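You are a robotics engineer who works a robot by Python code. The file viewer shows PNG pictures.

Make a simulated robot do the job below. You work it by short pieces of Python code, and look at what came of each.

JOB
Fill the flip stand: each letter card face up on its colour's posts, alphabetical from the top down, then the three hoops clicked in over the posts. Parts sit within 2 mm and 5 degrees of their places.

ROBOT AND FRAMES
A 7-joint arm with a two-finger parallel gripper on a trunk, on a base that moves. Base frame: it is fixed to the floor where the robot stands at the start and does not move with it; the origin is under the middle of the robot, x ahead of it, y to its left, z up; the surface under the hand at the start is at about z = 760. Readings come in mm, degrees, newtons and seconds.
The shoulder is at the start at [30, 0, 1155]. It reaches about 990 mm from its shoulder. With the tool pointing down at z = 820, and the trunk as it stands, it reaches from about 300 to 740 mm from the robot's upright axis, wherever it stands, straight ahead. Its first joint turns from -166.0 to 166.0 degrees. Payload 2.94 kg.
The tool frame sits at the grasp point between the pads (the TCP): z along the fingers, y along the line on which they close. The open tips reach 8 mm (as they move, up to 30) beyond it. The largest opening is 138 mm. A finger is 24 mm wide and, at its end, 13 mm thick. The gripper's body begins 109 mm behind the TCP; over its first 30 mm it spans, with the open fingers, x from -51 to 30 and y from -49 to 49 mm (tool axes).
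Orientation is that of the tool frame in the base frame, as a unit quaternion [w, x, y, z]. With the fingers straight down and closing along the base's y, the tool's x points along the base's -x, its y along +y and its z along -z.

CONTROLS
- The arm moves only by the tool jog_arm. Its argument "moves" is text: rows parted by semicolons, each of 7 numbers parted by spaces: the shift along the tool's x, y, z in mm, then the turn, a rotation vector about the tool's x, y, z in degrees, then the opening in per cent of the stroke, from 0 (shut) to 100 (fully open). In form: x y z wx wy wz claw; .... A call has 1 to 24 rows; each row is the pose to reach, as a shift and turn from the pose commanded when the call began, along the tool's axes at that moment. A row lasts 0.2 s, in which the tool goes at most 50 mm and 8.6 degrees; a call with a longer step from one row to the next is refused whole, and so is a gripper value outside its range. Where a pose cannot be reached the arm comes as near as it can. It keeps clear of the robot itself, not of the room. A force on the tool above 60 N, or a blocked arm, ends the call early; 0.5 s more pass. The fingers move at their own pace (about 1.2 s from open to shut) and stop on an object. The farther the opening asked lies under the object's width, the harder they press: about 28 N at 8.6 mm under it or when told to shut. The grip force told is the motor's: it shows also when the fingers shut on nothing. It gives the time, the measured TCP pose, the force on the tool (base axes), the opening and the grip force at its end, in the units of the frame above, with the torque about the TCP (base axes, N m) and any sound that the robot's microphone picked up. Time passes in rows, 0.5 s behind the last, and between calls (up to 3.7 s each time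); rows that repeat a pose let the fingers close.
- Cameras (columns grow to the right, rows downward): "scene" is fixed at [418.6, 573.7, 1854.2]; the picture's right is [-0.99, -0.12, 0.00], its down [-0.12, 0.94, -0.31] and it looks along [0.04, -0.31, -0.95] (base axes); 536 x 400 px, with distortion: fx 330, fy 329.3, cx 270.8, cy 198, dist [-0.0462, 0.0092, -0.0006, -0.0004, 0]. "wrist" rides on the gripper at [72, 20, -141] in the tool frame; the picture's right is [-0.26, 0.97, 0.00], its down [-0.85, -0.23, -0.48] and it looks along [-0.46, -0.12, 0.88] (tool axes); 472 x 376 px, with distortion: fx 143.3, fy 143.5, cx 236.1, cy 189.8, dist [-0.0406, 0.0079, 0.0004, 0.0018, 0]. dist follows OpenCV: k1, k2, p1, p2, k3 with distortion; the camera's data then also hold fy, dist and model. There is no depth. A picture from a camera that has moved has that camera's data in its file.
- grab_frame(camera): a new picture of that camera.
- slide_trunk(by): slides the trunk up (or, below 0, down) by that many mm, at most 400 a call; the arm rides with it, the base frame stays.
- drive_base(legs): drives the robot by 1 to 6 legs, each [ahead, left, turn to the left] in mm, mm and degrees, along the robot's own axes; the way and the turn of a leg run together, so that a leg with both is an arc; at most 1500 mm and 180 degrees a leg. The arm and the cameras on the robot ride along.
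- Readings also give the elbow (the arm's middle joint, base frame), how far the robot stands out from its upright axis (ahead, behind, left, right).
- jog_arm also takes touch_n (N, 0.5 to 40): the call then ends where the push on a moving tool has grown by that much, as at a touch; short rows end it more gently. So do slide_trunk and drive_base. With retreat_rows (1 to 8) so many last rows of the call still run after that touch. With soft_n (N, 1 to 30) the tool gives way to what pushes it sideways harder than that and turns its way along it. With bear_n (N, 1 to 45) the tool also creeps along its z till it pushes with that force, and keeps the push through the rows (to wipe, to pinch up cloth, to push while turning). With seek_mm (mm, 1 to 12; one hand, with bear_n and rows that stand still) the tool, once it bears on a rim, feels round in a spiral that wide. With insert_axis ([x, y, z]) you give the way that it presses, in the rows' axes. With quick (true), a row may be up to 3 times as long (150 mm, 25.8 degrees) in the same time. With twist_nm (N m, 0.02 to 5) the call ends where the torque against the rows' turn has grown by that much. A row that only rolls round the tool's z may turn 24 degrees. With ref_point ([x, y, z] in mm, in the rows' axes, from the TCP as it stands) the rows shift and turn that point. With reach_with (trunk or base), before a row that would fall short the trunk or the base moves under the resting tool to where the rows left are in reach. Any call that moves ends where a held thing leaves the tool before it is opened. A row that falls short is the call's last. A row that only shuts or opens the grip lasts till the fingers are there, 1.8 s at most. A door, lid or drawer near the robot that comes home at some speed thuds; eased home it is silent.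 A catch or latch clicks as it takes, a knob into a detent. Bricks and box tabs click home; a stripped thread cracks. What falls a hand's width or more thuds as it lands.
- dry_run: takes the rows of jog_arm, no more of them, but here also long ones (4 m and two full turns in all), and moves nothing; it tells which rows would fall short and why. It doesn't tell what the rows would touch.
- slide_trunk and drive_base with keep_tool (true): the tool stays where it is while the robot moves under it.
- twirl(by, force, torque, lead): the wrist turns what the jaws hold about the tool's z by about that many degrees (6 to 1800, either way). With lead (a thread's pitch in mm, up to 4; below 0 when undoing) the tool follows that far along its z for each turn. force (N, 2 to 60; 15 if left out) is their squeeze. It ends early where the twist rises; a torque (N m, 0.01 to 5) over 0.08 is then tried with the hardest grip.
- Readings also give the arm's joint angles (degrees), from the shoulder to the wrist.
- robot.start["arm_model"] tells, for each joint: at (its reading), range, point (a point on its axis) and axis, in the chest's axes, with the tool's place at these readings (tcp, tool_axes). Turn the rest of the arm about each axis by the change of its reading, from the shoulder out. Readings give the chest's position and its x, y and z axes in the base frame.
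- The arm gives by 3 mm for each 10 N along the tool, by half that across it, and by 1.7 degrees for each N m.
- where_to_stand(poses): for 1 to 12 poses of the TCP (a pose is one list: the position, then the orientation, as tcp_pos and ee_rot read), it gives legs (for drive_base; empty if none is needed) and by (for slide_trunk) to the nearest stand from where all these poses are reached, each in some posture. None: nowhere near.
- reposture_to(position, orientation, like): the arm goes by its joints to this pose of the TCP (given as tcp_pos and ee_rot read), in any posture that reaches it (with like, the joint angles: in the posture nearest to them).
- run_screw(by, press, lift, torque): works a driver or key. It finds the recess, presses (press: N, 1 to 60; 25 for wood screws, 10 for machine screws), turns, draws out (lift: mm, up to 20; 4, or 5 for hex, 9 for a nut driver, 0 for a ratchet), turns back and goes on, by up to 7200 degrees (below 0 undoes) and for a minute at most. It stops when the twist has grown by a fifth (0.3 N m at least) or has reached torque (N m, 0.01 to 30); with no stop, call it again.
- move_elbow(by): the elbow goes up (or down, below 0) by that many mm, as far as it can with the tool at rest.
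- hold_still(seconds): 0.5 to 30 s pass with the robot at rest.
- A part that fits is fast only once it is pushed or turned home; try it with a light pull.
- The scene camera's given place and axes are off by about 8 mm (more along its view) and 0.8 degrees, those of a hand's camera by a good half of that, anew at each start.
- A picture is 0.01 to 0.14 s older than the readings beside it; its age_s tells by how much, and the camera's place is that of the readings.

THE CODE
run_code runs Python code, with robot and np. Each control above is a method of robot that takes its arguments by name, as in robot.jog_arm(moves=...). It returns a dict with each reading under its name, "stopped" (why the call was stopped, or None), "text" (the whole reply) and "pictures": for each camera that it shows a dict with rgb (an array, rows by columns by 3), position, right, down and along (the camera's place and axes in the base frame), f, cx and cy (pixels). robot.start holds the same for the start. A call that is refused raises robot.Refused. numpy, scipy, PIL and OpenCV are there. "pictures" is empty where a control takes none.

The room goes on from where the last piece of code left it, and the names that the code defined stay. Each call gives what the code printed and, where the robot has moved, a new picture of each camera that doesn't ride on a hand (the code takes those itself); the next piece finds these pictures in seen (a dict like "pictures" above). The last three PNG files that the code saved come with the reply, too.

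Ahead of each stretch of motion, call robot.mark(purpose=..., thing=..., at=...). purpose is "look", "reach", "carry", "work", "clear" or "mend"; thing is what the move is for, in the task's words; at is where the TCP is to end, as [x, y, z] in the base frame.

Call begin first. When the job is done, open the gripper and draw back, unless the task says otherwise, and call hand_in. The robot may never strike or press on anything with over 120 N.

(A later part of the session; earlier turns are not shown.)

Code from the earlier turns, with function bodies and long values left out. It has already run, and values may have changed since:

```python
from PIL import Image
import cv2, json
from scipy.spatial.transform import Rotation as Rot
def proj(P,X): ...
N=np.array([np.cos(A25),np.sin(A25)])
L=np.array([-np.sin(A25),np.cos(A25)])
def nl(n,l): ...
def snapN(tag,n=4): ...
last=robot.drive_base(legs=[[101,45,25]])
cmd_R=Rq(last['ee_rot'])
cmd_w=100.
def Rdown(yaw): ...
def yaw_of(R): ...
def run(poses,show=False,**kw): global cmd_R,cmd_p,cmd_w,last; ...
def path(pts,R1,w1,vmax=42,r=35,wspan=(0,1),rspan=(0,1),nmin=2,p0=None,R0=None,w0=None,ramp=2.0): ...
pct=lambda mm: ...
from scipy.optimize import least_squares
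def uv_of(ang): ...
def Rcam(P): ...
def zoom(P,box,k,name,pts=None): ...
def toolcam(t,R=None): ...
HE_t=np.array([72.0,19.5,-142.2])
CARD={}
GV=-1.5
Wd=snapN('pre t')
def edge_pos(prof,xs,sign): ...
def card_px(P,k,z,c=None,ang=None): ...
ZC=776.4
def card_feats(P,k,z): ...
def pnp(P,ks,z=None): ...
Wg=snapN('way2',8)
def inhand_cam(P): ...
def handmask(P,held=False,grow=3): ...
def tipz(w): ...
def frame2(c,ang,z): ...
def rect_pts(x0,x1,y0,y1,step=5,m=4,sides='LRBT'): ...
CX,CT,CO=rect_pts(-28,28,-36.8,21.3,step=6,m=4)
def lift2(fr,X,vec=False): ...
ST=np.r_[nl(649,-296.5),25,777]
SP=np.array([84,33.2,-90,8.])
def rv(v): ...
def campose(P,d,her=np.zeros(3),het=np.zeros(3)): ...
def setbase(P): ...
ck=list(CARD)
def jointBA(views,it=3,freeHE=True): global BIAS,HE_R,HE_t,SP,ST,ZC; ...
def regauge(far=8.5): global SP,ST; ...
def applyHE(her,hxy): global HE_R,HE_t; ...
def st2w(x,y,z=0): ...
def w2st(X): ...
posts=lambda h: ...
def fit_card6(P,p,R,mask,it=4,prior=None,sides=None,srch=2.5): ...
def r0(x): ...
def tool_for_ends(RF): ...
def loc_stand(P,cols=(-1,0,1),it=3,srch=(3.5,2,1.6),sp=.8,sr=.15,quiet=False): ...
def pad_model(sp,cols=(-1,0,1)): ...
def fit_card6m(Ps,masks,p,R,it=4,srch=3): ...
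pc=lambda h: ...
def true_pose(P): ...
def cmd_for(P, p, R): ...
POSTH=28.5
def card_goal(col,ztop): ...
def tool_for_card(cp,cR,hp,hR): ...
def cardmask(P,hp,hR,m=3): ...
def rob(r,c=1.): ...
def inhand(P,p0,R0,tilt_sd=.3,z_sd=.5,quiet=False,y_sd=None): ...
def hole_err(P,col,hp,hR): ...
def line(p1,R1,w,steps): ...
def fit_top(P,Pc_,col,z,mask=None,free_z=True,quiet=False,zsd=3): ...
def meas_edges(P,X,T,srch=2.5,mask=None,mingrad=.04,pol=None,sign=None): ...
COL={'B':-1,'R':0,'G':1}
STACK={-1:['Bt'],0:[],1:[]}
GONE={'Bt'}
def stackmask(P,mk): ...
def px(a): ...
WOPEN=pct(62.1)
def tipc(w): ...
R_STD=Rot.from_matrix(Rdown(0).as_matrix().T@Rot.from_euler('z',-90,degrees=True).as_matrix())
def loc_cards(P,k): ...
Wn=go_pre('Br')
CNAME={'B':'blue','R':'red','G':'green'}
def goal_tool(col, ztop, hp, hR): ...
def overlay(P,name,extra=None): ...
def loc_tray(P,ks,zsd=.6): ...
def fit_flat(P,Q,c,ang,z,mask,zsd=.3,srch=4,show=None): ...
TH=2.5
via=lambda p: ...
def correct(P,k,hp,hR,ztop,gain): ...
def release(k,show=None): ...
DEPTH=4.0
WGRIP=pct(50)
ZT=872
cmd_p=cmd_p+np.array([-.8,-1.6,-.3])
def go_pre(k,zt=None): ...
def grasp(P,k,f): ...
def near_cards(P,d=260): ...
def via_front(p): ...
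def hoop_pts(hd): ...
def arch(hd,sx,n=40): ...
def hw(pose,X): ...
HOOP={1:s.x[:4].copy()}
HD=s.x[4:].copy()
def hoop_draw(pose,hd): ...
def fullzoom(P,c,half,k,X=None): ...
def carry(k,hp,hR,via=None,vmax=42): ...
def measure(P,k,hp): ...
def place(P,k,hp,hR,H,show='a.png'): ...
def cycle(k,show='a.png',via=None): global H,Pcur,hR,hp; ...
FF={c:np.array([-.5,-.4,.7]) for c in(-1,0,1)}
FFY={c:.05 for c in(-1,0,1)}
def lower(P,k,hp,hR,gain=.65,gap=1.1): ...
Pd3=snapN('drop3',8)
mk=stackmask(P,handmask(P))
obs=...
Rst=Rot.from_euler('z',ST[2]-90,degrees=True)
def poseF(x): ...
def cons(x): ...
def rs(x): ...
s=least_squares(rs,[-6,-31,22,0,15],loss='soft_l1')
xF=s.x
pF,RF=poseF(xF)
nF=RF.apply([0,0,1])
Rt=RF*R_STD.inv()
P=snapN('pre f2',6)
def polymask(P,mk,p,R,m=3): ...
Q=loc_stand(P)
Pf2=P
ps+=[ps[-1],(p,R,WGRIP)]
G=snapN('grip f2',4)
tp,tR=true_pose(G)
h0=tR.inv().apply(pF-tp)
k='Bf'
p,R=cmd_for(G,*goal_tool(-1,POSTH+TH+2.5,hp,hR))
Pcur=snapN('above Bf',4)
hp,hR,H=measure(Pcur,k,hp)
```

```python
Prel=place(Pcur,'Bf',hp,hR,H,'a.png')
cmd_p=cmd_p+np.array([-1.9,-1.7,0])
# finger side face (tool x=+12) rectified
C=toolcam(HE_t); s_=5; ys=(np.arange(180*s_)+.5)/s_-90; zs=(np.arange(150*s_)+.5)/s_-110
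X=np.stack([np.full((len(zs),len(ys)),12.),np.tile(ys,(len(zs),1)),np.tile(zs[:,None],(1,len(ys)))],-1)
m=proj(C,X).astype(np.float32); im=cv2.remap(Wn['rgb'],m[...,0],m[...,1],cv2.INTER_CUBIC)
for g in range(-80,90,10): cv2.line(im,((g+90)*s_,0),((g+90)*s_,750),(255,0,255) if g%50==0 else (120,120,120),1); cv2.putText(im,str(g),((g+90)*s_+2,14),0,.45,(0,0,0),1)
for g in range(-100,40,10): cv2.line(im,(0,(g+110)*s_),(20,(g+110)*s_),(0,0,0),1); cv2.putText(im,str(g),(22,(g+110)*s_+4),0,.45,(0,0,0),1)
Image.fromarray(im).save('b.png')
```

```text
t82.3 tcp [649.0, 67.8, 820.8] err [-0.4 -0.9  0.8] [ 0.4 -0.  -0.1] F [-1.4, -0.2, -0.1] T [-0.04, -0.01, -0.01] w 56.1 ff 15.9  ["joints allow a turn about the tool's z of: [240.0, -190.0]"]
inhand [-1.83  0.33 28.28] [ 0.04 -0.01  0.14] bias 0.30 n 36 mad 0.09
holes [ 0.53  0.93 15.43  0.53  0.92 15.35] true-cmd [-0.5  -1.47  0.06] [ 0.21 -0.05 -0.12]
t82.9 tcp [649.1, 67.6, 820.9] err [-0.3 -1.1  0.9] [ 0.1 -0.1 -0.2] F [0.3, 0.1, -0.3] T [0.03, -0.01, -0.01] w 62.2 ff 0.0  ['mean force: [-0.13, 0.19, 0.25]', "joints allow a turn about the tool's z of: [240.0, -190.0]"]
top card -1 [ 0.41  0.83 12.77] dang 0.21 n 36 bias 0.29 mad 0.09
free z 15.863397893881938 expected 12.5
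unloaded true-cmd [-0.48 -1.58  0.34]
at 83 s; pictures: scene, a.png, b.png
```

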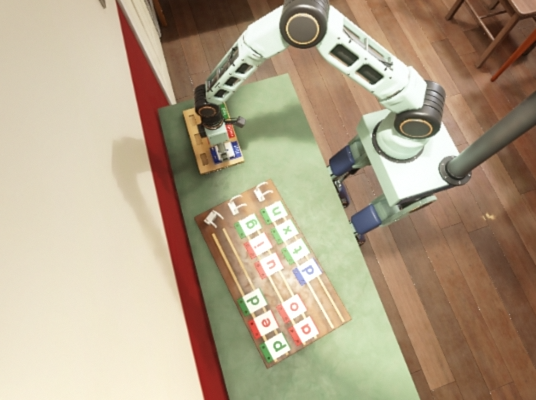

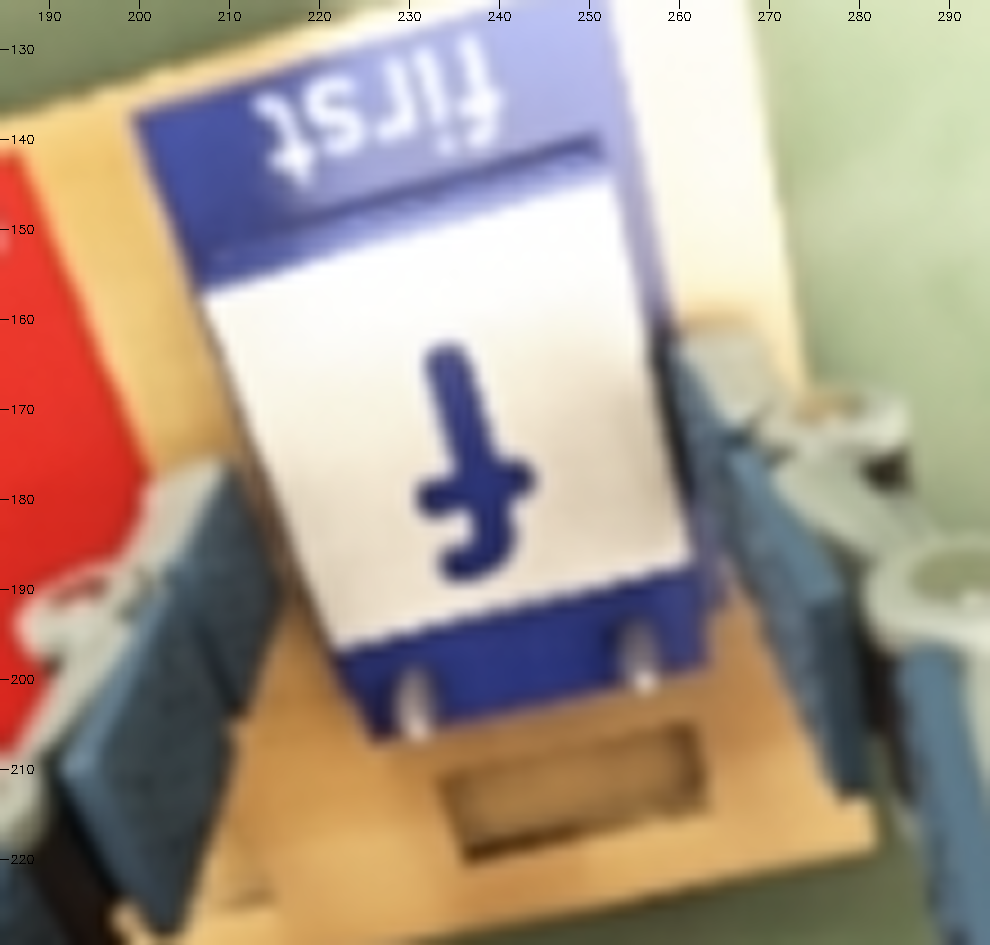

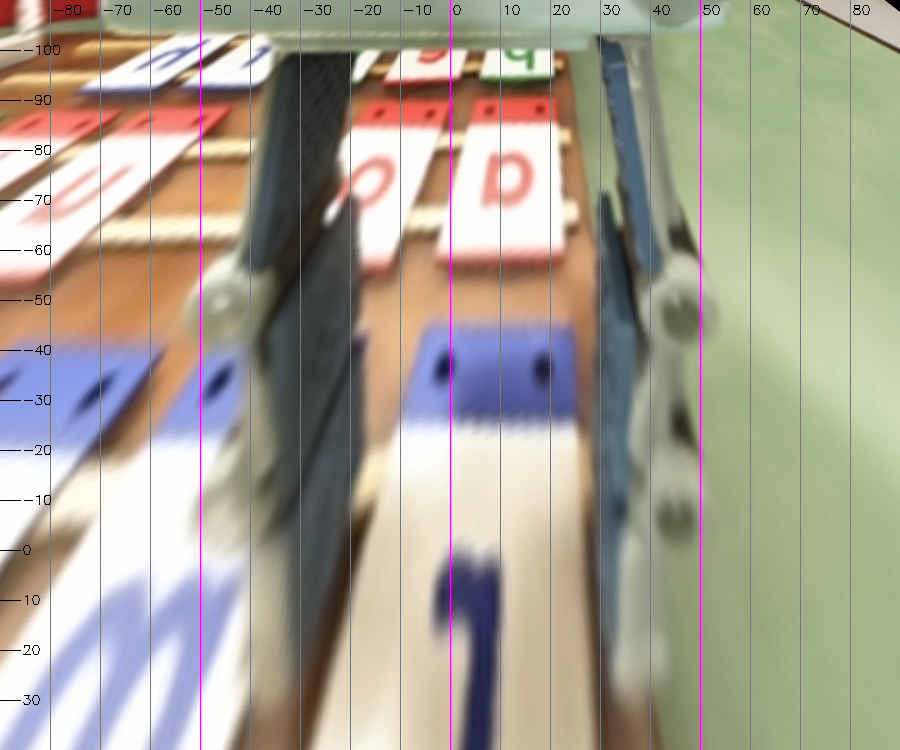

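```python
# rough poses of hoops 2 and 3
ho2=[(Wg,'tRF',(329.3,177.3)),(Wg,'tRB',(330.7,186.7)),(Wg,'bRF',(323.8,174.0)),(Wg,'tLF',(357.8,167.8)),(Wg,'tipR',(337.2,163.5)),(Wg,'tipL',(361.2,154.8)),(Wd,'tLF',(78.8,220.0)),(Wd,'tLB',(87.3,229.0)),(Wd,'bLF',(88.5,214.3)),(Wd,'bLB',(96.3,222.3)),(Wd,'tipL',(49.8,213.7)),(Wd,'tipR',(31.5,218.5))]
ho3=[(Wg,'bRF',(336.0,198.3)),(Wg,'bRB',(327.8,205.0)),(Wg,'tLB',(345.8,221.8)),(Wg,'tipR',(366.2,199.3)),(Wg,'tipL',(375.3,209.8)),(Wd,'bRF',(100,241.7)),(Wd,'bLF',(120,253.3)),(Wd,'tLF',(114,261))]
for j,(o,x0) in {2:(ho2,np.r_[nl(642,-3),35]),3:(ho3,np.r_[nl(722,15),-25])}.items():
    c=hoop_pts(HD); s=least_squares(lambda x: np.concatenate([proj(campose(P,P['d']),hw(np.r_[x,HOOP[1][3]],c[k]))[0]-uv for P,k,uv in o]),x0,loss='soft_l1',f_scale=.5)
    HOOP[j]=np.r_[s.x,HOOP[1][3]]; print(j,HOOP[j],HOOP[j][:2]@N,HOOP[j][:2]@L,np.abs(s.fun).max())
HLEFT={1,2,3}
def hoop_cloud(pose):
    w,d,h=HD[:3]; box=[[x,y,z] for x in np.linspace(-w/2+2.5,w/2-2.5,9) for y in(-d/2+2.5,0,d/2-2.5) for z in(2.5,8,h-2.5)]
    return hw(pose,np.r_[box,arch(HD,1,20),arch(HD,-1,20)])
def obstacles():
    X=[hoop_cloud(HOOP[j]) for j in HLEFT]; return np.concatenate(X)
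def boxdist(X,lo,hi): return np.linalg.norm(np.maximum(0,np.maximum(np.array(lo)-X,X-np.array(hi))),axis=1).min()
def clearance(ps,X,held=True,w=56):
    out=[]; prev=(cmd_p,cmd_R)
    for p,R,_ in ps:
        for t in(.25,.5,.75,1):
            q=prev[0]+(p-prev[0])*t; Y=R.inv().apply(X-q); Y[:,1]=np.abs(Y[:,1])
            d=min(boxdist(Y,[-12,w/2,2],[12,w/2+13,32]),boxdist(Y,[-13,w/2,-40],[13,w/2+20.5,2]),boxdist(Y,[-14,w/2,-110],[14,w/2+23,-40]))
            if held: d=min(d,boxdist(Y,[-42,0,27],[40,28,31]))
            out.append(d-2.5)
        prev=(p,R)
    return min(out)
def bez(pts,radii):
    dense=[pts[0]]
    for i in range(1,len(pts)-1):
        a,b,c=pts[i-1],pts[i],pts[i+1]; la=np.linalg.norm(a-b); lc=np.linalg.norm(c-b); ri,ro=radii[i-1]
        s=b+(a-b)/la*min(ri,la*(.75 if i==1 else .5)); e=b+(c-b)/lc*min(ro,lc*(.9 if i==len(pts)-2 else .5))
        for t in np.linspace(0,1,15): dense.append((1-t)**2*s+2*t*(1-t)*b+t*t*e)
    dense.append(pts[-1]); return np.array(dense)
def along(dense,R1,w1,vmax,rspan=(0,1),wspan=(0,1),ramp=2.):
    sl=np.r_[0,np.cumsum(np.linalg.norm(np.diff(dense,axis=0),axis=1)+1e-9)]; Lt=sl[-1]; r=(cmd_R.inv()*R1).as_rotvec(); ang=np.degrees(np.linalg.norm(r))
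    for n in range(3,60):
        k=np.arange(n)+.5; v=np.minimum(1,np.minimum(k,n-k)/ramp); u=np.cumsum(v)/v.sum(); ur=np.clip((u-rspan[0])/(rspan[1]-rspan[0]),0,1)
        if Lt/v.sum()<=vmax and ang*np.diff(np.r_[0,ur]).max()<=7.5: break
    return [(np.array([np.interp(a*Lt,sl,dense[:,j]) for j in range(3)]),cmd_R*Rot.from_rotvec(r*b),cmd_w+(w1-cmd_w)*np.clip((a-wspan[0])/(wspan[1]-wspan[0]),0,1)) for a,b in zip(u,ur)]
ZL=828
def low_route(p0,p):
    n0,l0=p0[:2]@N,p0[:2]@L; l1=p[:2]@L
    pts=[p0,np.r_[p0[:2],ZL]]; rad=[(14,18)]
    if l0<110: pts+=[np.array(nl(428,l0-5)+[ZL])]; rad+=[(40,40)]
    else: pts+=[np.array(nl(430,62 if n0>500 else 45)+[ZL])]; rad+=[(60,60)]
    pts+=[np.array(nl(432,-92)+[ZL])]; rad+=[(50,70)]
    pts+=[np.r_[p[:2],p[2]+22]]; rad+=[(22,14)]
    pts+=[p+[0,0,6]]
    return bez([np.array(a,float) for a in pts],rad)
Xposts=np.concatenate([pc(h) for h in np.linspace(0,26.5,10)])
_c=(cmd_p,cmd_R)
for k in ck:
    if k in GONE: continue
    f=CARD[k]; cmd_p=np.r_[f['c']+uv_of(f['ang'])[0]*GV,803.5]; cmd_R=Rdown(f['ang'])
    p,R=goal_tool(COL[k[0]],POSTH+TH+2.5,np.array([-1,0,28.]),R_STD); d=low_route(cmd_p,p); ps=along(d,R,cmd_w,46,(.1,.85))
    print(k,len(ps),'len %.0f direct %.0f'%(np.linalg.norm(np.diff(d,axis=0),axis=1).sum(),np.linalg.norm(p-cmd_p)),'hoops %.1f posts %.1f'%(clearance(ps,obstacles()),clearance(ps,Xposts)),'open at grasp %.1f'%clearance([(cmd_p+[0,0,z],cmd_R,0) for z in(0,20,40,60)],obstacles(),False,62))
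cmd_p,cmd_R=_c
```

```text
2 [581.4  267.9   34.25 766.52] 640.1443419114282 -2.9117592266275008 0.8848592975629401
3 [650.34 308.23 -29.42 766.52] 719.6668882298064 4.506038690332957 0.582538418959075
Gp 23 len 963 direct 832 hoops 23.6 posts 7.5 open at grasp 356.1
Re 21 len 838 direct 677 hoops 24.1 posts 7.5 open at grasp 281.6
Gd 21 len 856 direct 687 hoops 22.1 posts 7.5 open at grasp 207.5
Ra 21 len 842 direct 735 hoops 23.7 posts 7.5 open at grasp 365.5
Ro 19 len 777 direct 661 hoops 22.5 posts 7.5 open at grasp 293.5
Ru 17 len 664 direct 513 hoops 22.5 posts 7.5 open at grasp 151.4
Ri 16 len 625 direct 440 hoops 21.1 posts 7.5 open at grasp 78.4
Gg 18 len 690 direct 450 hoops 7.9 posts 7.5 open at grasp 4.9
Bd 16 len 607 direct 505 hoops 21.4 posts 7.5 open at grasp 225.1
Gt 17 len 667 direct 593 hoops 20.8 posts 7.5 open at grasp 151.2
Gx 16 len 610 direct 519 hoops 21.0 posts 7.5 open at grasp 78.3
Gn 15 len 578 direct 446 hoops 7.5 posts 7.5 open at grasp 4.5
at 83 s; pictures: none, as the robot has not moved
```

```python
def low_route(p0,p):
    n0,l0=p0[:2]@N,p0[:2]@L
    pts=[p0,np.r_[p0[:2],ZL]]; rad=[(14,18)]
    if l0<110: pts+=[np.array(nl(430,l0+8)+[ZL])]; rad+=[(40,40)]
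    else: pts+=[np.array(nl(437,62 if n0>500 else 45)+[ZL])]; rad+=[(60,60)]
    pts+=[np.array(nl(440,-92)+[ZL])]; rad+=[(50,70)]
    pts+=[np.r_[p[:2],p[2]+22]]; rad+=[(22,14)]
    pts+=[p+[0,0,6]]
    return bez([np.array(a,float) for a in pts],rad)
def carry(k,hp,hR,via=None,vmax=43):
    col=COL[k[0]]; p,R=goal_tool(col,POSTH+TH+2.5,hp,hR); p=p+FF[col]; R=Rdown(yaw_of(R)+FFY[col])
    zf=ST[3]+len(STACK[col])*TH+tipc(56)+.9
    robot.mark(purpose='carry',thing='%s card %s to the %s posts'%(CNAME[k[0]],k[1],CNAME[k[0]]),at=[p[0],p[1],zf])
    d=low_route(cmd_p,p); ps=along(d,R,cmd_w,vmax,(.1,.85))
    if len(ps)>22: ps=along(d,R,cmd_w,48.5,(.1,.85))
    ps+=[(p+[0,0,2.5],R,cmd_w),(p,R,cmd_w)]
    assert len(ps)<=24 and clearance(ps,obstacles())>4,(len(ps),clearance(ps,obstacles()))
    run(ps)
    assert not last['stopped'] and last['width']>54.5,'carry'
    P=snapN('above '+k,4); setbase(P); return P
def lower(P,k,hp,hR,gain=.6,gap=1.0):
    col=COL[k[0]]; ztop=len(STACK[col])*TH+gap+tipc(56)-hp[2]
    p,R=correct(P,k,hp,hR,ztop,gain); D=cmd_p[2]-p[2]
    rad=cmd_p[:2]-np.array([113,76]); p[:2]+=rad/np.linalg.norm(rad)*.2
    steps=[2.5,3.8]+[5]*max(0,int(np.ceil((D-6.3-4.8)/5)))+[3.2,1.6]
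    ps=line(p,R,cmd_w,steps); run(ps,touch_n=7); return ps
OFFP=np.array([-.2,.3,1.0])
cycle('Bd','a.png');
```

```text
===== Bd
t86.3 tcp [319.2, 446.8, 816.0] err [ 4.   0.2 -3.6] [-0.3 -0.3 -0.1] F [-0.3, -0.2, -0.5] T [-0.02, -0.02, -0.01] w 62.2 ff 0.1  ["joints allow a turn about the tool's z of: [200.0, -250.0]"]
cards 6 d [ 1.75  1.5  -0.34 -0.08  0.   -0.09] true-cmd [ 3.6   1.19 -2.12] card vs map [0.41 0.27] -0.08 w56.9 mad0.08
t88.0 tcp [314.9, 446.5, 804.1] err [ 2.   0.8 -1.6] [-0.1 -0.4  0.3] F [0.5, 0.4, 0.8] T [-0.01, -0.02, 0.0] w 56.1 ff 15.9  ['mean force: [0.0, 0.3, -0.11]', "joints allow a turn about the tool's z of: [200.0, -250.0]"]
tray loc 8 [ 1.56  0.91  0.17 -0.11  0.02 -0.01  0.66]
inhand [-1.59  0.26 29.09] [-0.04  0.08  0.2 ] bias 0.08 n 35 mad 0.07
t91.9 tcp [649.2, 69.1, 839.6] err [ 1.6  1.9 -0.2] [ 0.3 -0.4  0. ] F [0.0, -0.5, 0.1] T [0.02, 0.01, 0.04] w 56.1 ff 16.3  ["joints allow a turn about the tool's z of: [240.0, -190.0]"]
inhand [-1.11  0.36 29.08] [-0.03 -0.19  0.06] bias 0.25 n 36 mad 0.10
holes [ 0.21 -0.06 34.11  0.21  0.11 34.12] true-cmd [ 0.97  0.14 -0.45] [ 0.12 -0.37  0.09]
t93.4 tcp [649.4, 68.8, 822.3] err [ 1.6  1.4 -0. ] [ 0.2 -0.4  0.2] F [-1.3, 1.2, 0.7] T [-0.05, 0.01, 0.03] w 56.1 ff 16.3  ["joints allow a turn about the tool's z of: [240.0, -190.0]"]
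inhand [-1.32  0.51 29.07] [-0.03  0.   -0.03] bias 0.18 n 34 mad 0.09
holes [ 0.32  0.35 16.66  0.32  0.53 16.7 ] true-cmd [ 1.05 -0.25 -0.37] [ 0.08 -0.41  0.2 ]
t93.9 tcp [649.3, 68.1, 820.8] err [ 1.5  0.7 -1.5] [ 0.1 -0.2  0.3] F [0.6, 0.2, 0.2] T [-0.02, 0.02, 0.0] w 61.8 ff 0.1  ['mean force: [0.02, -0.01, 0.91]', "joints allow a turn about the tool's z of: [240.0, -190.0]"]
top card -1 [ 0.78  0.95 15.34] dang 0.36 n 36 bias 0.35 mad 0.14
free z 19.365275569913706 expected 15.0
unloaded true-cmd [ 1.19 -0.17 -1.5 ]
at 94 s; pictures: scene, a.png
```

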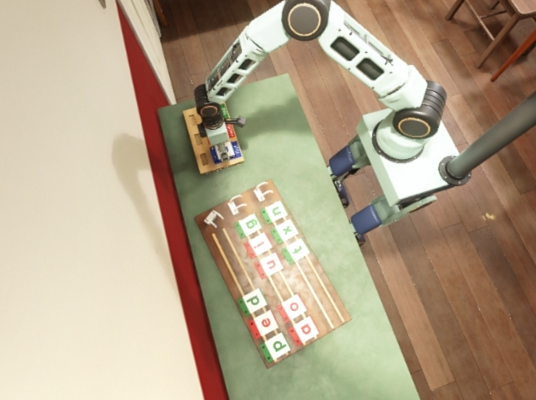

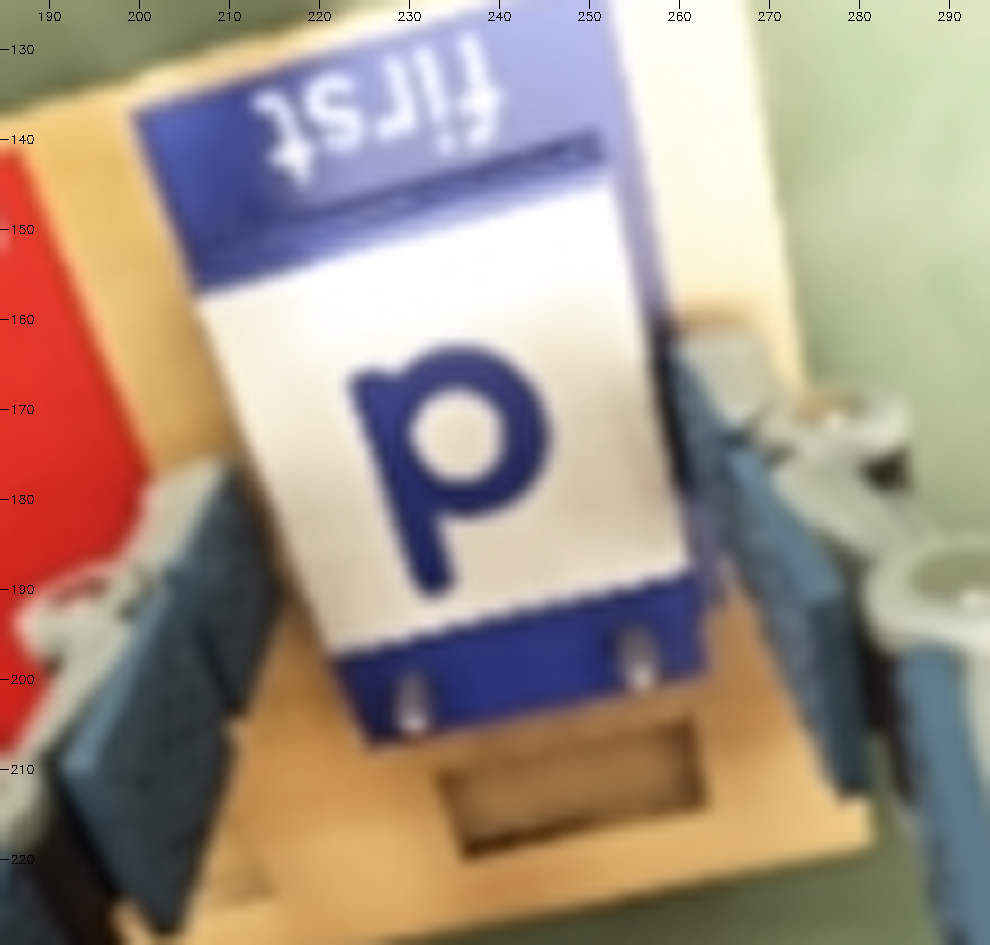

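```python
cmd_R=Rot.from_rotvec([.05,-.3,.1],degrees=True)*cmd_R
def go_pre(k,zt=None):
    zt=ZT if zt is None else zt
    f=CARD[k]; u,r=uv_of(f['ang']); g=np.r_[f['c']+u*GV,ZC+tipc(56)-DEPTH]
    robot.mark(purpose='reach',thing=CNAME[k[0]]+' card '+k[1],at=list(g))
    t=g+[0,0,15]+OFFP; R=Rdown(f['ang'])
    d=bez([cmd_p.copy(),np.r_[cmd_p[:2],zt+4],np.r_[t[:2],zt-2],t+[0,0,5]],[(28,40),(45,34)])
    ps=along(d,R,WOPEN,46,(.12,.85),(.15,.5))
    if len(ps)>23: ps=along(d,R,WOPEN,49,(.12,.85),(.15,.5))
    ps+=[(t,R,WOPEN)]
    assert clearance(ps,obstacles(),False,62)>3.5,clearance(ps,obstacles(),False,62)
    run(ps); assert not last['stopped']
    P=snapN('pre '+k,3); setbase(P); P['mask']=handmask(P); return P
OFFP=np.array([-1.,0,.8])
cycle('Ru','a.png');
```

```text
===== Ru
t97.2 tcp [438.1, 443.5, 820.2] err [0.8 1.8 0.8] [0.1 0.  0.2] F [-0.7, 0.9, -1.4] T [-0.03, 0.02, -0.02] w 61.8 ff 0.1  ["joints allow a turn about the tool's z of: [210.0, -230.0]"]
cards 8 d [ 0.83  0.76  0.92  0.01  0.13 -0.16] true-cmd [1.07 1.24 1.34] card vs map [0.22 0.03] -0.08 w57.0 mad0.09
t98.8 tcp [439.5, 443.5, 804.8] err [2.1 2.7 2.6] [ 0.3  0.2 -0.1] F [-0.7, 0.3, 2.5] T [0.11, 0.07, 0.01] w 56.1 ff 16.4  ['mean force: [-0.66, 0.34, 2.3]', "joints allow a turn about the tool's z of: [210.0, -230.0]"]
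tray loc 9 [0.58 1.04 0.89 0.09 0.04 0.13 0.36]
inhand [-0.31  0.15 28.61] [0.11 0.22 0.02] bias 0.12 n 36 mad 0.07
t103.3 tcp [683.5, -7.8, 839.5] err [-0.7  0.   0.1] [-0.2  0.3  0.1] F [0.5, 0.0, 1.1] T [0.02, 0.01, 0.0] w 56.1 ff 16.7  ["joints allow a turn about the tool's z of: [240.0, -180.0]"]
inhand [-0.15  0.3  28.61] [ 0.12  0.09 -0.08] bias 0.15 n 36 mad 0.08
holes [ 0.01 -0.5  33.59  0.01 -0.43 33.71] true-cmd [ 0.41  0.16 -0.49] [-0.18  0.19 -0.03]
t105.2 tcp [684.1, -6.2, 809.2] err [-0.5  1.6 -0.8] [-0.1  0.1  0.1] F [0.1, -0.8, 0.8] T [-0.05, 0.0, -0.07] w 56.1 ff 16.1  ["joints allow a turn about the tool's z of: [240.0, -180.0]"]
inhand [-0.15  0.06 28.61] [ 0.05  0.09 -0.24] bias 0.11 n 36 mad 0.09
holes [-0.39 -0.4   4.05 -0.4  -0.24  4.19] true-cmd [-0.17  0.67 -0.75] [-0.22  0.02  0.04]
t105.8 tcp [684.0, -6.0, 809.1] err [-0.6  1.8 -0.9] [-0.2  0.2  0.1] F [0.0, -1.1, 1.1] T [-0.01, -0.03, 0.01] w 61.9 ff 0.0  ['mean force: [0.27, -0.49, -0.26]', "joints allow a turn about the tool's z of: [240.0, -180.0]"]
top card 0 [-0.39 -0.66  2.58] dang -0.22 n 36 bias 0.12 mad 0.11
free z 3.4110633136810975 expected 2.5
unloaded true-cmd [-0.23  0.86 -0.81]
at 106 s; pictures: scene, a.png
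```

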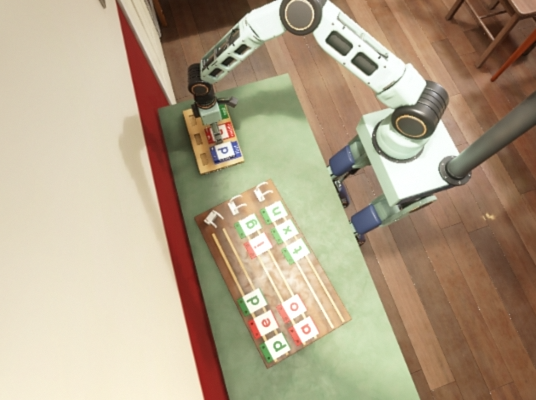

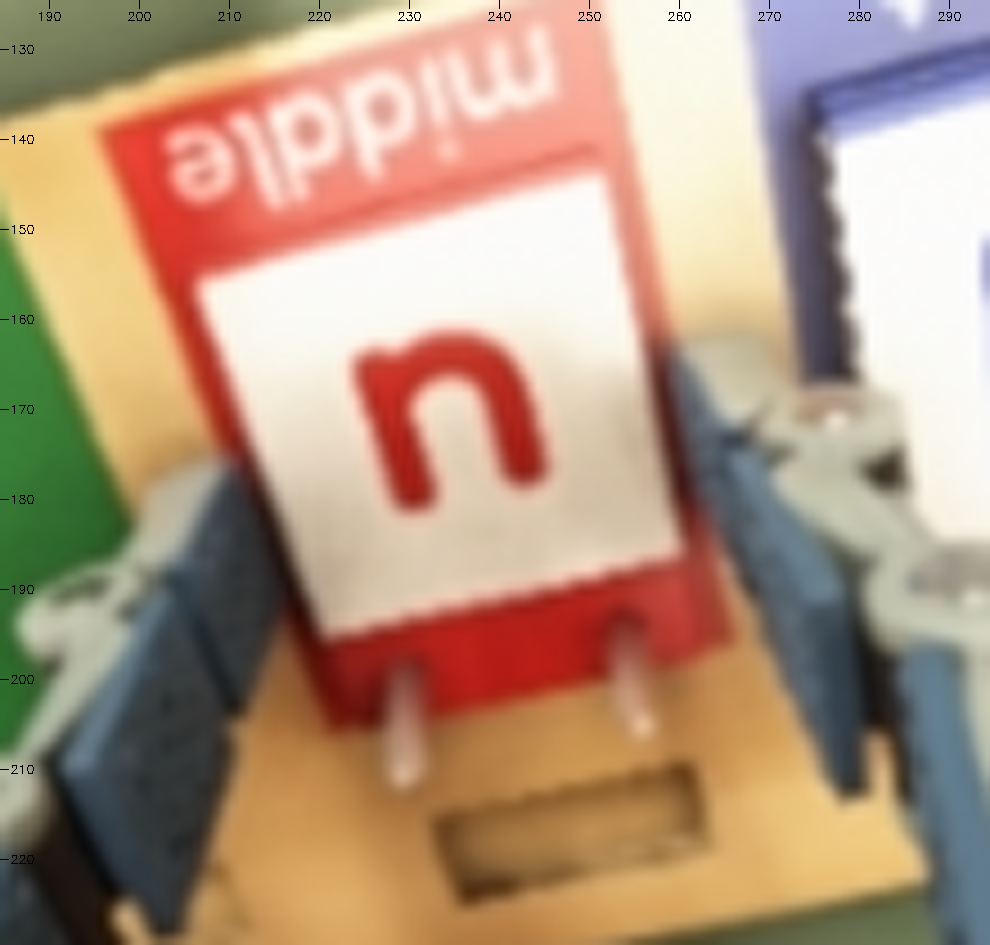

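```python
GV=-2.8; OFFP=np.array([-1.,-.5,0.]); FF[0]=np.array([-.2,-.3,.6])
cycle('Ro','a.png'); cycle('Ri','b.png');
```

```text
===== Ro
t110.3 tcp [351.3, 564.9, 820.2] err [0.  2.5 1.6] [-0.3  0.  -0.4] F [0.6, 0.0, -0.5] T [0.05, 0.01, -0.01] w 61.9 ff 0.1  ["joints allow a turn about the tool's z of: [190.0, -240.0]"]
cards 5 d [ 0.22  1.39  0.98 -0.03  0.07 -0.08] true-cmd [0.08 2.26 1.8 ] card vs map [-0.04 -0.11] -0.32 w57.3 mad0.04
t112.3 tcp [356.4, 562.3, 803.5] err [4.5 1.3 1.7] [-0.3 -0.5 -0.4] F [0.4, -3.3, 4.8] T [-0.14, -0.17, -0.06] w 56.2 ff 16.5  ['mean force: [0.31, -1.72, 5.75]', "joints allow a turn about the tool's z of: [190.0, -240.0]"]
tray loc 6 [ 0.66  1.17  2.31 -0.05 -0.06  0.1   0.51]
inhand [-1.19  0.21 28.97] [-0.07  0.14  0.16] bias 0.18 n 35 mad 0.07
t117.0 tcp [686.3, -6.7, 839.4] err [ 2.6  1.5 -0.2] [-0.3 -0.1 -0.2] F [-0.4, -0.1, -0.5] T [0.02, 0.02, -0.01] w 56.2 ff 16.1  ["joints allow a turn about the tool's z of: [240.0, -180.0]"]
inhand [-1.14  0.25 28.96] [-0.02  0.1   0.19] bias 0.15 n 36 mad 0.09
holes [ 0.67  1.69 33.26  0.67  1.61 33.44] true-cmd [ 1.94  0.62 -0.76] [-0.32 -0.11 -0.18]
t119.0 tcp [685.2, -8.3, 812.2] err [ 2.4  0.1 -0.6] [-0.2  0.2 -0.2] F [0.7, 1.1, -1.4] T [0.05, -0.02, 0.03] w 56.2 ff 16.1  ["joints allow a turn about the tool's z of: [240.0, -180.0]"]
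inhand [-0.99  0.14 28.96] [-0.07 -0.02 -0.09] bias 0.14 n 36 mad 0.09
holes [ 0.75 -0.48  6.33  0.75 -0.34  6.36] true-cmd [ 1.3  -0.19 -0.97] [-0.17  0.1  -0.18]
t119.6 tcp [685.1, -8.5, 812.1] err [ 2.3 -0.1 -0.7] [-0.2  0.2 -0.2] F [0.6, -0.6, -0.9] T [-0.03, -0.01, 0.0] w 62.1 ff 0.1  ['mean force: [0.21, 0.46, 0.21]', "joints allow a turn about the tool's z of: [240.0, -180.0]"]
top card 0 [-1.19 -0.11  5.12] dang -1.58 n 36 bias 0.16 mad 0.09
free z 6.251619291016482 expected 5.0
unloaded true-cmd [ 1.23 -0.57 -1.1 ]
===== Ri
t122.9 tcp [480.8, 381.1, 818.4] err [ 2.1  1.6 -0.2] [ 0.   0.  -0.1] F [0.0, -0.1, 0.0] T [0.02, 0.02, -0.01] w 62.1 ff 0.2  ["joints allow a turn about the tool's z of: [220.0, -220.0]"]
cards 6 d [ 0.4  -0.43 -0.78 -0.15  0.11 -0.07] true-cmd [ 1.31 -0.04 -0.86] card vs map [ 0.19 -0.05] -0.07 w56.8 mad0.05
t124.7 tcp [482.5, 381.5, 805.3] err [3.9 1.6 0.9] [ 0.  -0.1  0.1] F [-0.1, -0.1, 0.3] T [0.02, 0.03, -0.03] w 55.9 ff 16.6  ['mean force: [-0.1, 0.07, 0.33]', "joints allow a turn about the tool's z of: [220.0, -220.0]"]
tray loc 6 [ 1.94 -0.42 -0.33 -0.03  0.22 -0.24  0.3 ]
inhand [-0.14  0.17 28.72] [0.04 0.1  0.19] bias 0.07 n 36 mad 0.08
t128.8 tcp [685.2, -6.7, 840.4] err [0.6 1.  1.1] [-0.   0.1 -0.1] F [0.1, -0.1, -1.3] T [0.02, -0.02, 0.02] w 55.9 ff 16.4  ["joints allow a turn about the tool's z of: [240.0, -180.0]"]
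inhand [-0.08  0.28 28.72] [0.02 0.01 0.11] bias 0.05 n 36 mad 0.07
holes [ 0.34  0.98 34.89  0.34  1.01 34.97] true-cmd [1.37 0.39 0.83] [-0.15  0.02 -0.07]
t130.7 tcp [685.2, -5.8, 814.6] err [1.1 2.  0.9] [-0.   0.1 -0. ] F [0.0, 0.0, -0.8] T [0.03, 0.01, 0.0] w 55.9 ff 16.3  ["joints allow a turn about the tool's z of: [240.0, -180.0]"]
inhand [ 0.09  0.21 28.72] [-0.02 -0.1  -0.18] bias 0.11 n 33 mad 0.10
holes [-0.16 -0.02  8.66 -0.16  0.17  8.68] true-cmd [1.04 0.56 0.17] [-0.09  0.07 -0.05]
t131.3 tcp [685.2, -5.8, 814.6] err [1.1 2.  0.9] [-0.   0.1 -0. ] F [0.2, 0.4, -0.3] T [-0.01, -0.01, -0.01] w 61.8 ff 0.1  ['mean force: [0.08, 0.23, -0.2]', "joints allow a turn about the tool's z of: [240.0, -180.0]"]
top card 0 [-0.05  0.07  7.65] dang 0.35 n 31 bias 0.19 mad 0.12
free z 9.736001426728308 expected 7.5
unloaded true-cmd [1.07 0.62 0.08]
at 131 s; pictures: scene, a.png, b.png
```

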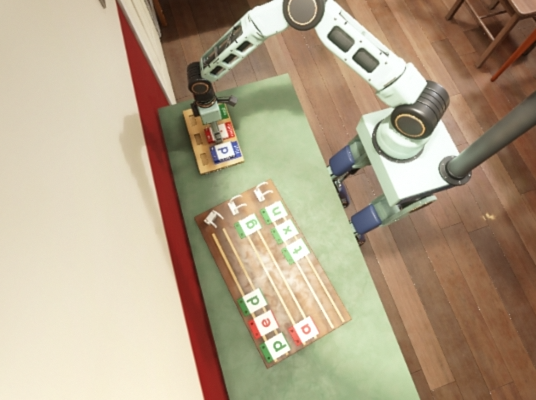

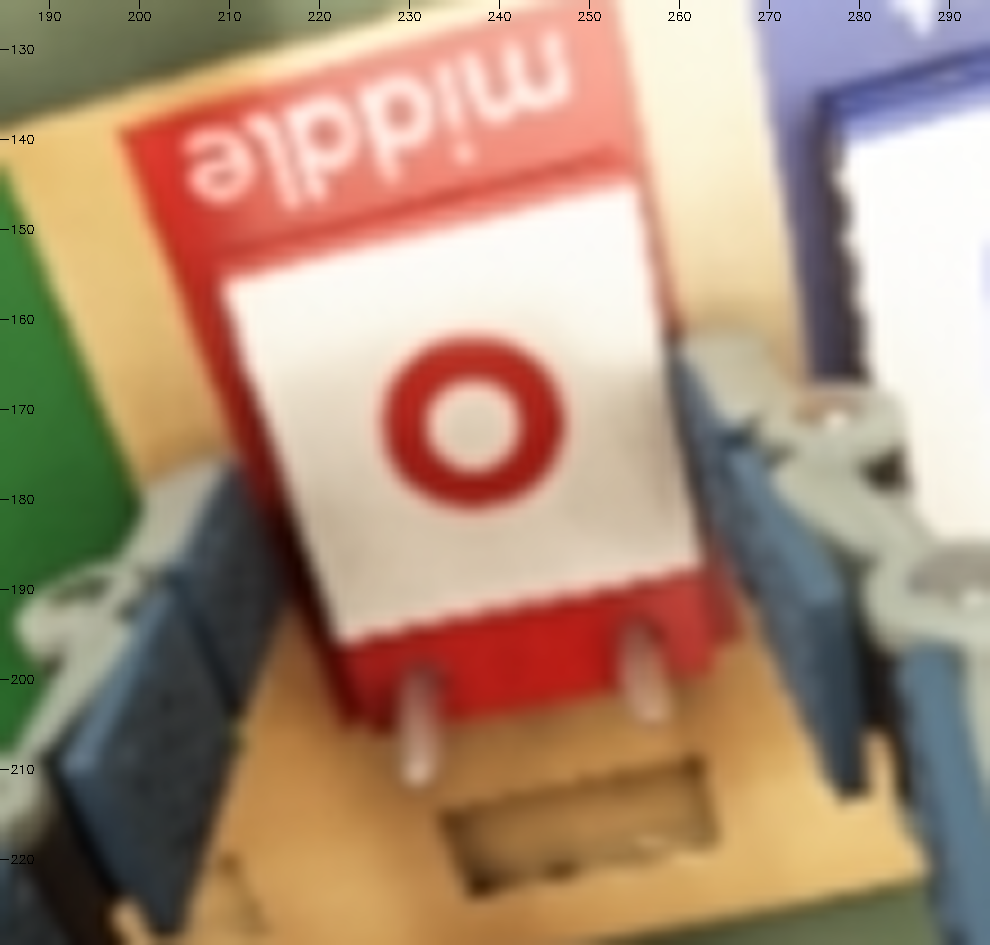

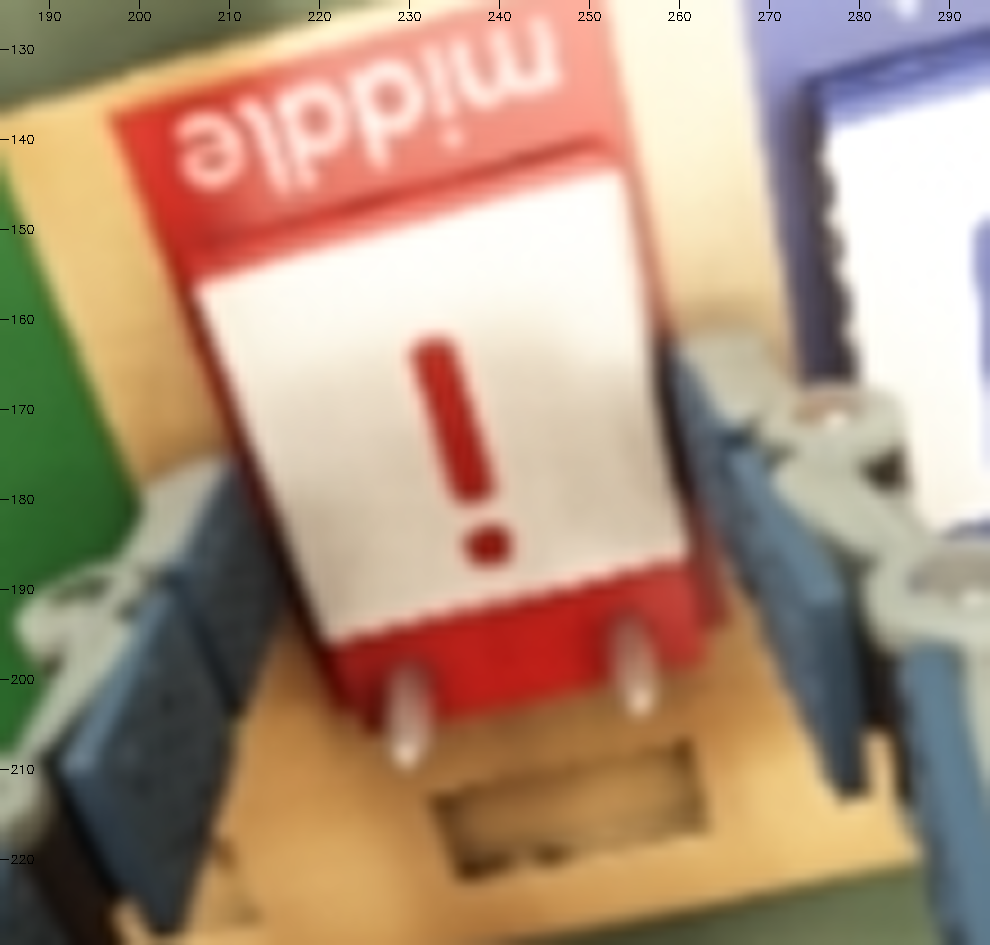

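```python
GV=-4.2; OFFP=np.array([-1.,-.8,0.]); FF[0]=np.array([-.8,-.4,.5])
cycle('Re','a.png'); cycle('Ra','b.png');
```

```text
===== Re
t135.6 tcp [434.2, 620.6, 821.8] err [3.6 2.6 3.2] [-0.1  0.2 -0.1] F [0.0, -0.1, 0.7] T [-0.03, 0.0, 0.03] w 61.8 ff 0.0  ["joints allow a turn about the tool's z of: [170.0, -230.0]"]
cards 4 d [ 1.81  1.56  0.76 -0.01  0.08 -0.14] true-cmd [3.47 2.47 2.38] card vs map [-0.28 -0.2 ] 1.92 w57.1 mad0.06
t137.3 tcp [432.3, 618.7, 802.6] err [3.7 2.2 1.4] [-0.   0.1 -0.1] F [-0.6, -0.1, 0.7] T [0.0, 0.01, 0.0] w 56.1 ff 16.2  ['mean force: [0.44, 0.17, 0.24]', "joints allow a turn about the tool's z of: [170.0, -230.0]"]
tray loc 4 [ 0.49  1.38  0.15 -0.06  0.17 -0.08  0.2 ]
inhand [-5.03  0.14 26.93] [ 0.04  0.11 -0.12] bias 0.25 n 36 mad 0.08
t142.4 tcp [681.9, -9.0, 835.2] err [ 2.3  0.8 -2.2] [-0.2  0.3  0.3] F [-0.5, -0.2, 0.2] T [-0.03, 0.02, 0.0] w 56.1 ff 16.3  ["joints allow a turn about the tool's z of: [240.0, -180.0]"]
inhand [-5.07  0.19 26.92] [ 0.03  0.04 -0.22] bias 0.15 n 36 mad 0.08
holes [ 0.75 -0.65 31.27  0.75 -0.49 31.32] true-cmd [ 0.78 -0.64 -2.56] [-0.16  0.26  0.12]
t143.9 tcp [682.5, -8.0, 819.9] err [2.7 1.2 0.3] [-0.2  0.3 -0.2] F [-0.4, -0.5, 0.0] T [0.0, 0.02, 0.01] w 56.1 ff 16.1  ["joints allow a turn about the tool's z of: [240.0, -180.0]"]
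inhand [-5.    0.27 26.92] [ 0.01  0.01 -0.24] bias 0.18 n 36 mad 0.09
holes [-0.09  1.03 15.11 -0.09  0.9  15.17] true-cmd [ 1.56  0.4  -0.87] [-0.2   0.23 -0.22]
t144.4 tcp [682.4, -7.9, 820.0] err [2.6 1.3 0.4] [-0.2  0.3 -0.2] F [0.0, -0.4, 0.6] T [-0.02, -0.01, 0.0] w 62.0 ff 0.0  ['mean force: [-0.17, 0.25, -0.12]', "joints allow a turn about the tool's z of: [240.0, -180.0]"]
top card 0 [-0.28  0.12 10.24] dang 0.08 n 35 bias 0.27 mad 0.08
free z 12.849578655966866 expected 10.0
unloaded true-cmd [ 1.39  0.46 -0.74]
===== Ra
t149.1 tcp [309.8, 623.3, 821.6] err [2.6 1.  3. ] [ 0.   0.3 -0.2] F [-0.6, 0.7, -0.6] T [-0.03, 0.0, 0.0] w 62.0 ff 0.0  ["joints allow a turn about the tool's z of: [170.0, -240.0]"]
cards 2 d [ 0.97  0.78  1.34  0.05 -0.05 -0.06] true-cmd [2.13 0.89 2.86] card vs map [0.06 0.05] 0.06 w57.1 mad0.03
t150.7 tcp [309.7, 623.6, 802.6] err [3.3 1.4 1.9] [ 0.   0.3 -0.1] F [-0.3, 0.0, 0.4] T [0.02, -0.02, 0.02] w 56.2 ff 16.6  ['mean force: [-0.15, -0.15, 0.07]', "joints allow a turn about the tool's z of: [170.0, -240.0]"]
tray loc 2 [0.89 1.71 1.5  0.02 0.03 0.02 0.53]
inhand [-3.71  0.04 27.69] [ 0.01 -0.02  0.16] bias 0.29 n 36 mad 0.08
t155.8 tcp [683.9, -8.8, 837.4] err [ 3.1  0.4 -0.7] [-0.1  0.2  0.1] F [0.2, -0.3, -0.4] T [0.01, 0.01, -0.02] w 56.2 ff 16.6  ["joints allow a turn about the tool's z of: [240.0, -180.0]"]
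inhand [-3.72  0.14 27.68] [-0.01 -0.02  0.05] bias 0.23 n 36 mad 0.07
holes [-0.01  0.26 33.14 -0.01  0.28 33.09] true-cmd [ 1.18  0.42 -0.78] [-0.02  0.21 -0.12]
t157.4 tcp [682.9, -7.5, 819.5] err [ 2.2  1.8 -0.8] [-0.1  0.2 -0.1] F [-0.1, -0.5, 0.2] T [-0.01, -0.02, -0.02] w 56.2 ff 15.9  ["joints allow a turn about the tool's z of: [240.0, -180.0]"]
inhand [-3.68  0.16 27.67] [-0.01 -0.09 -0.11] bias 0.22 n 36 mad 0.08
holes [-0.39  0.27 15.02 -0.39  0.35 14.97] true-cmd [ 1.15  0.83 -1.08] [-0.    0.2  -0.16]
t158.0 tcp [682.9, -7.4, 819.4] err [ 2.2  1.9 -0.9] [-0.1  0.2 -0.1] F [0.4, -0.3, 0.2] T [0.02, -0.03, -0.01] w 61.9 ff 0.0  ['mean force: [0.09, -0.24, -0.24]', "joints allow a turn about the tool's z of: [240.0, -180.0]"]
top card 0 [-0.25  0.04 12.77] dang -0.16 n 36 bias 0.29 mad 0.10
free z 15.72391129631319 expected 12.5
unloaded true-cmd [ 1.1   0.96 -1.1 ]
at 158 s; pictures: scene, a.png, b.png
```

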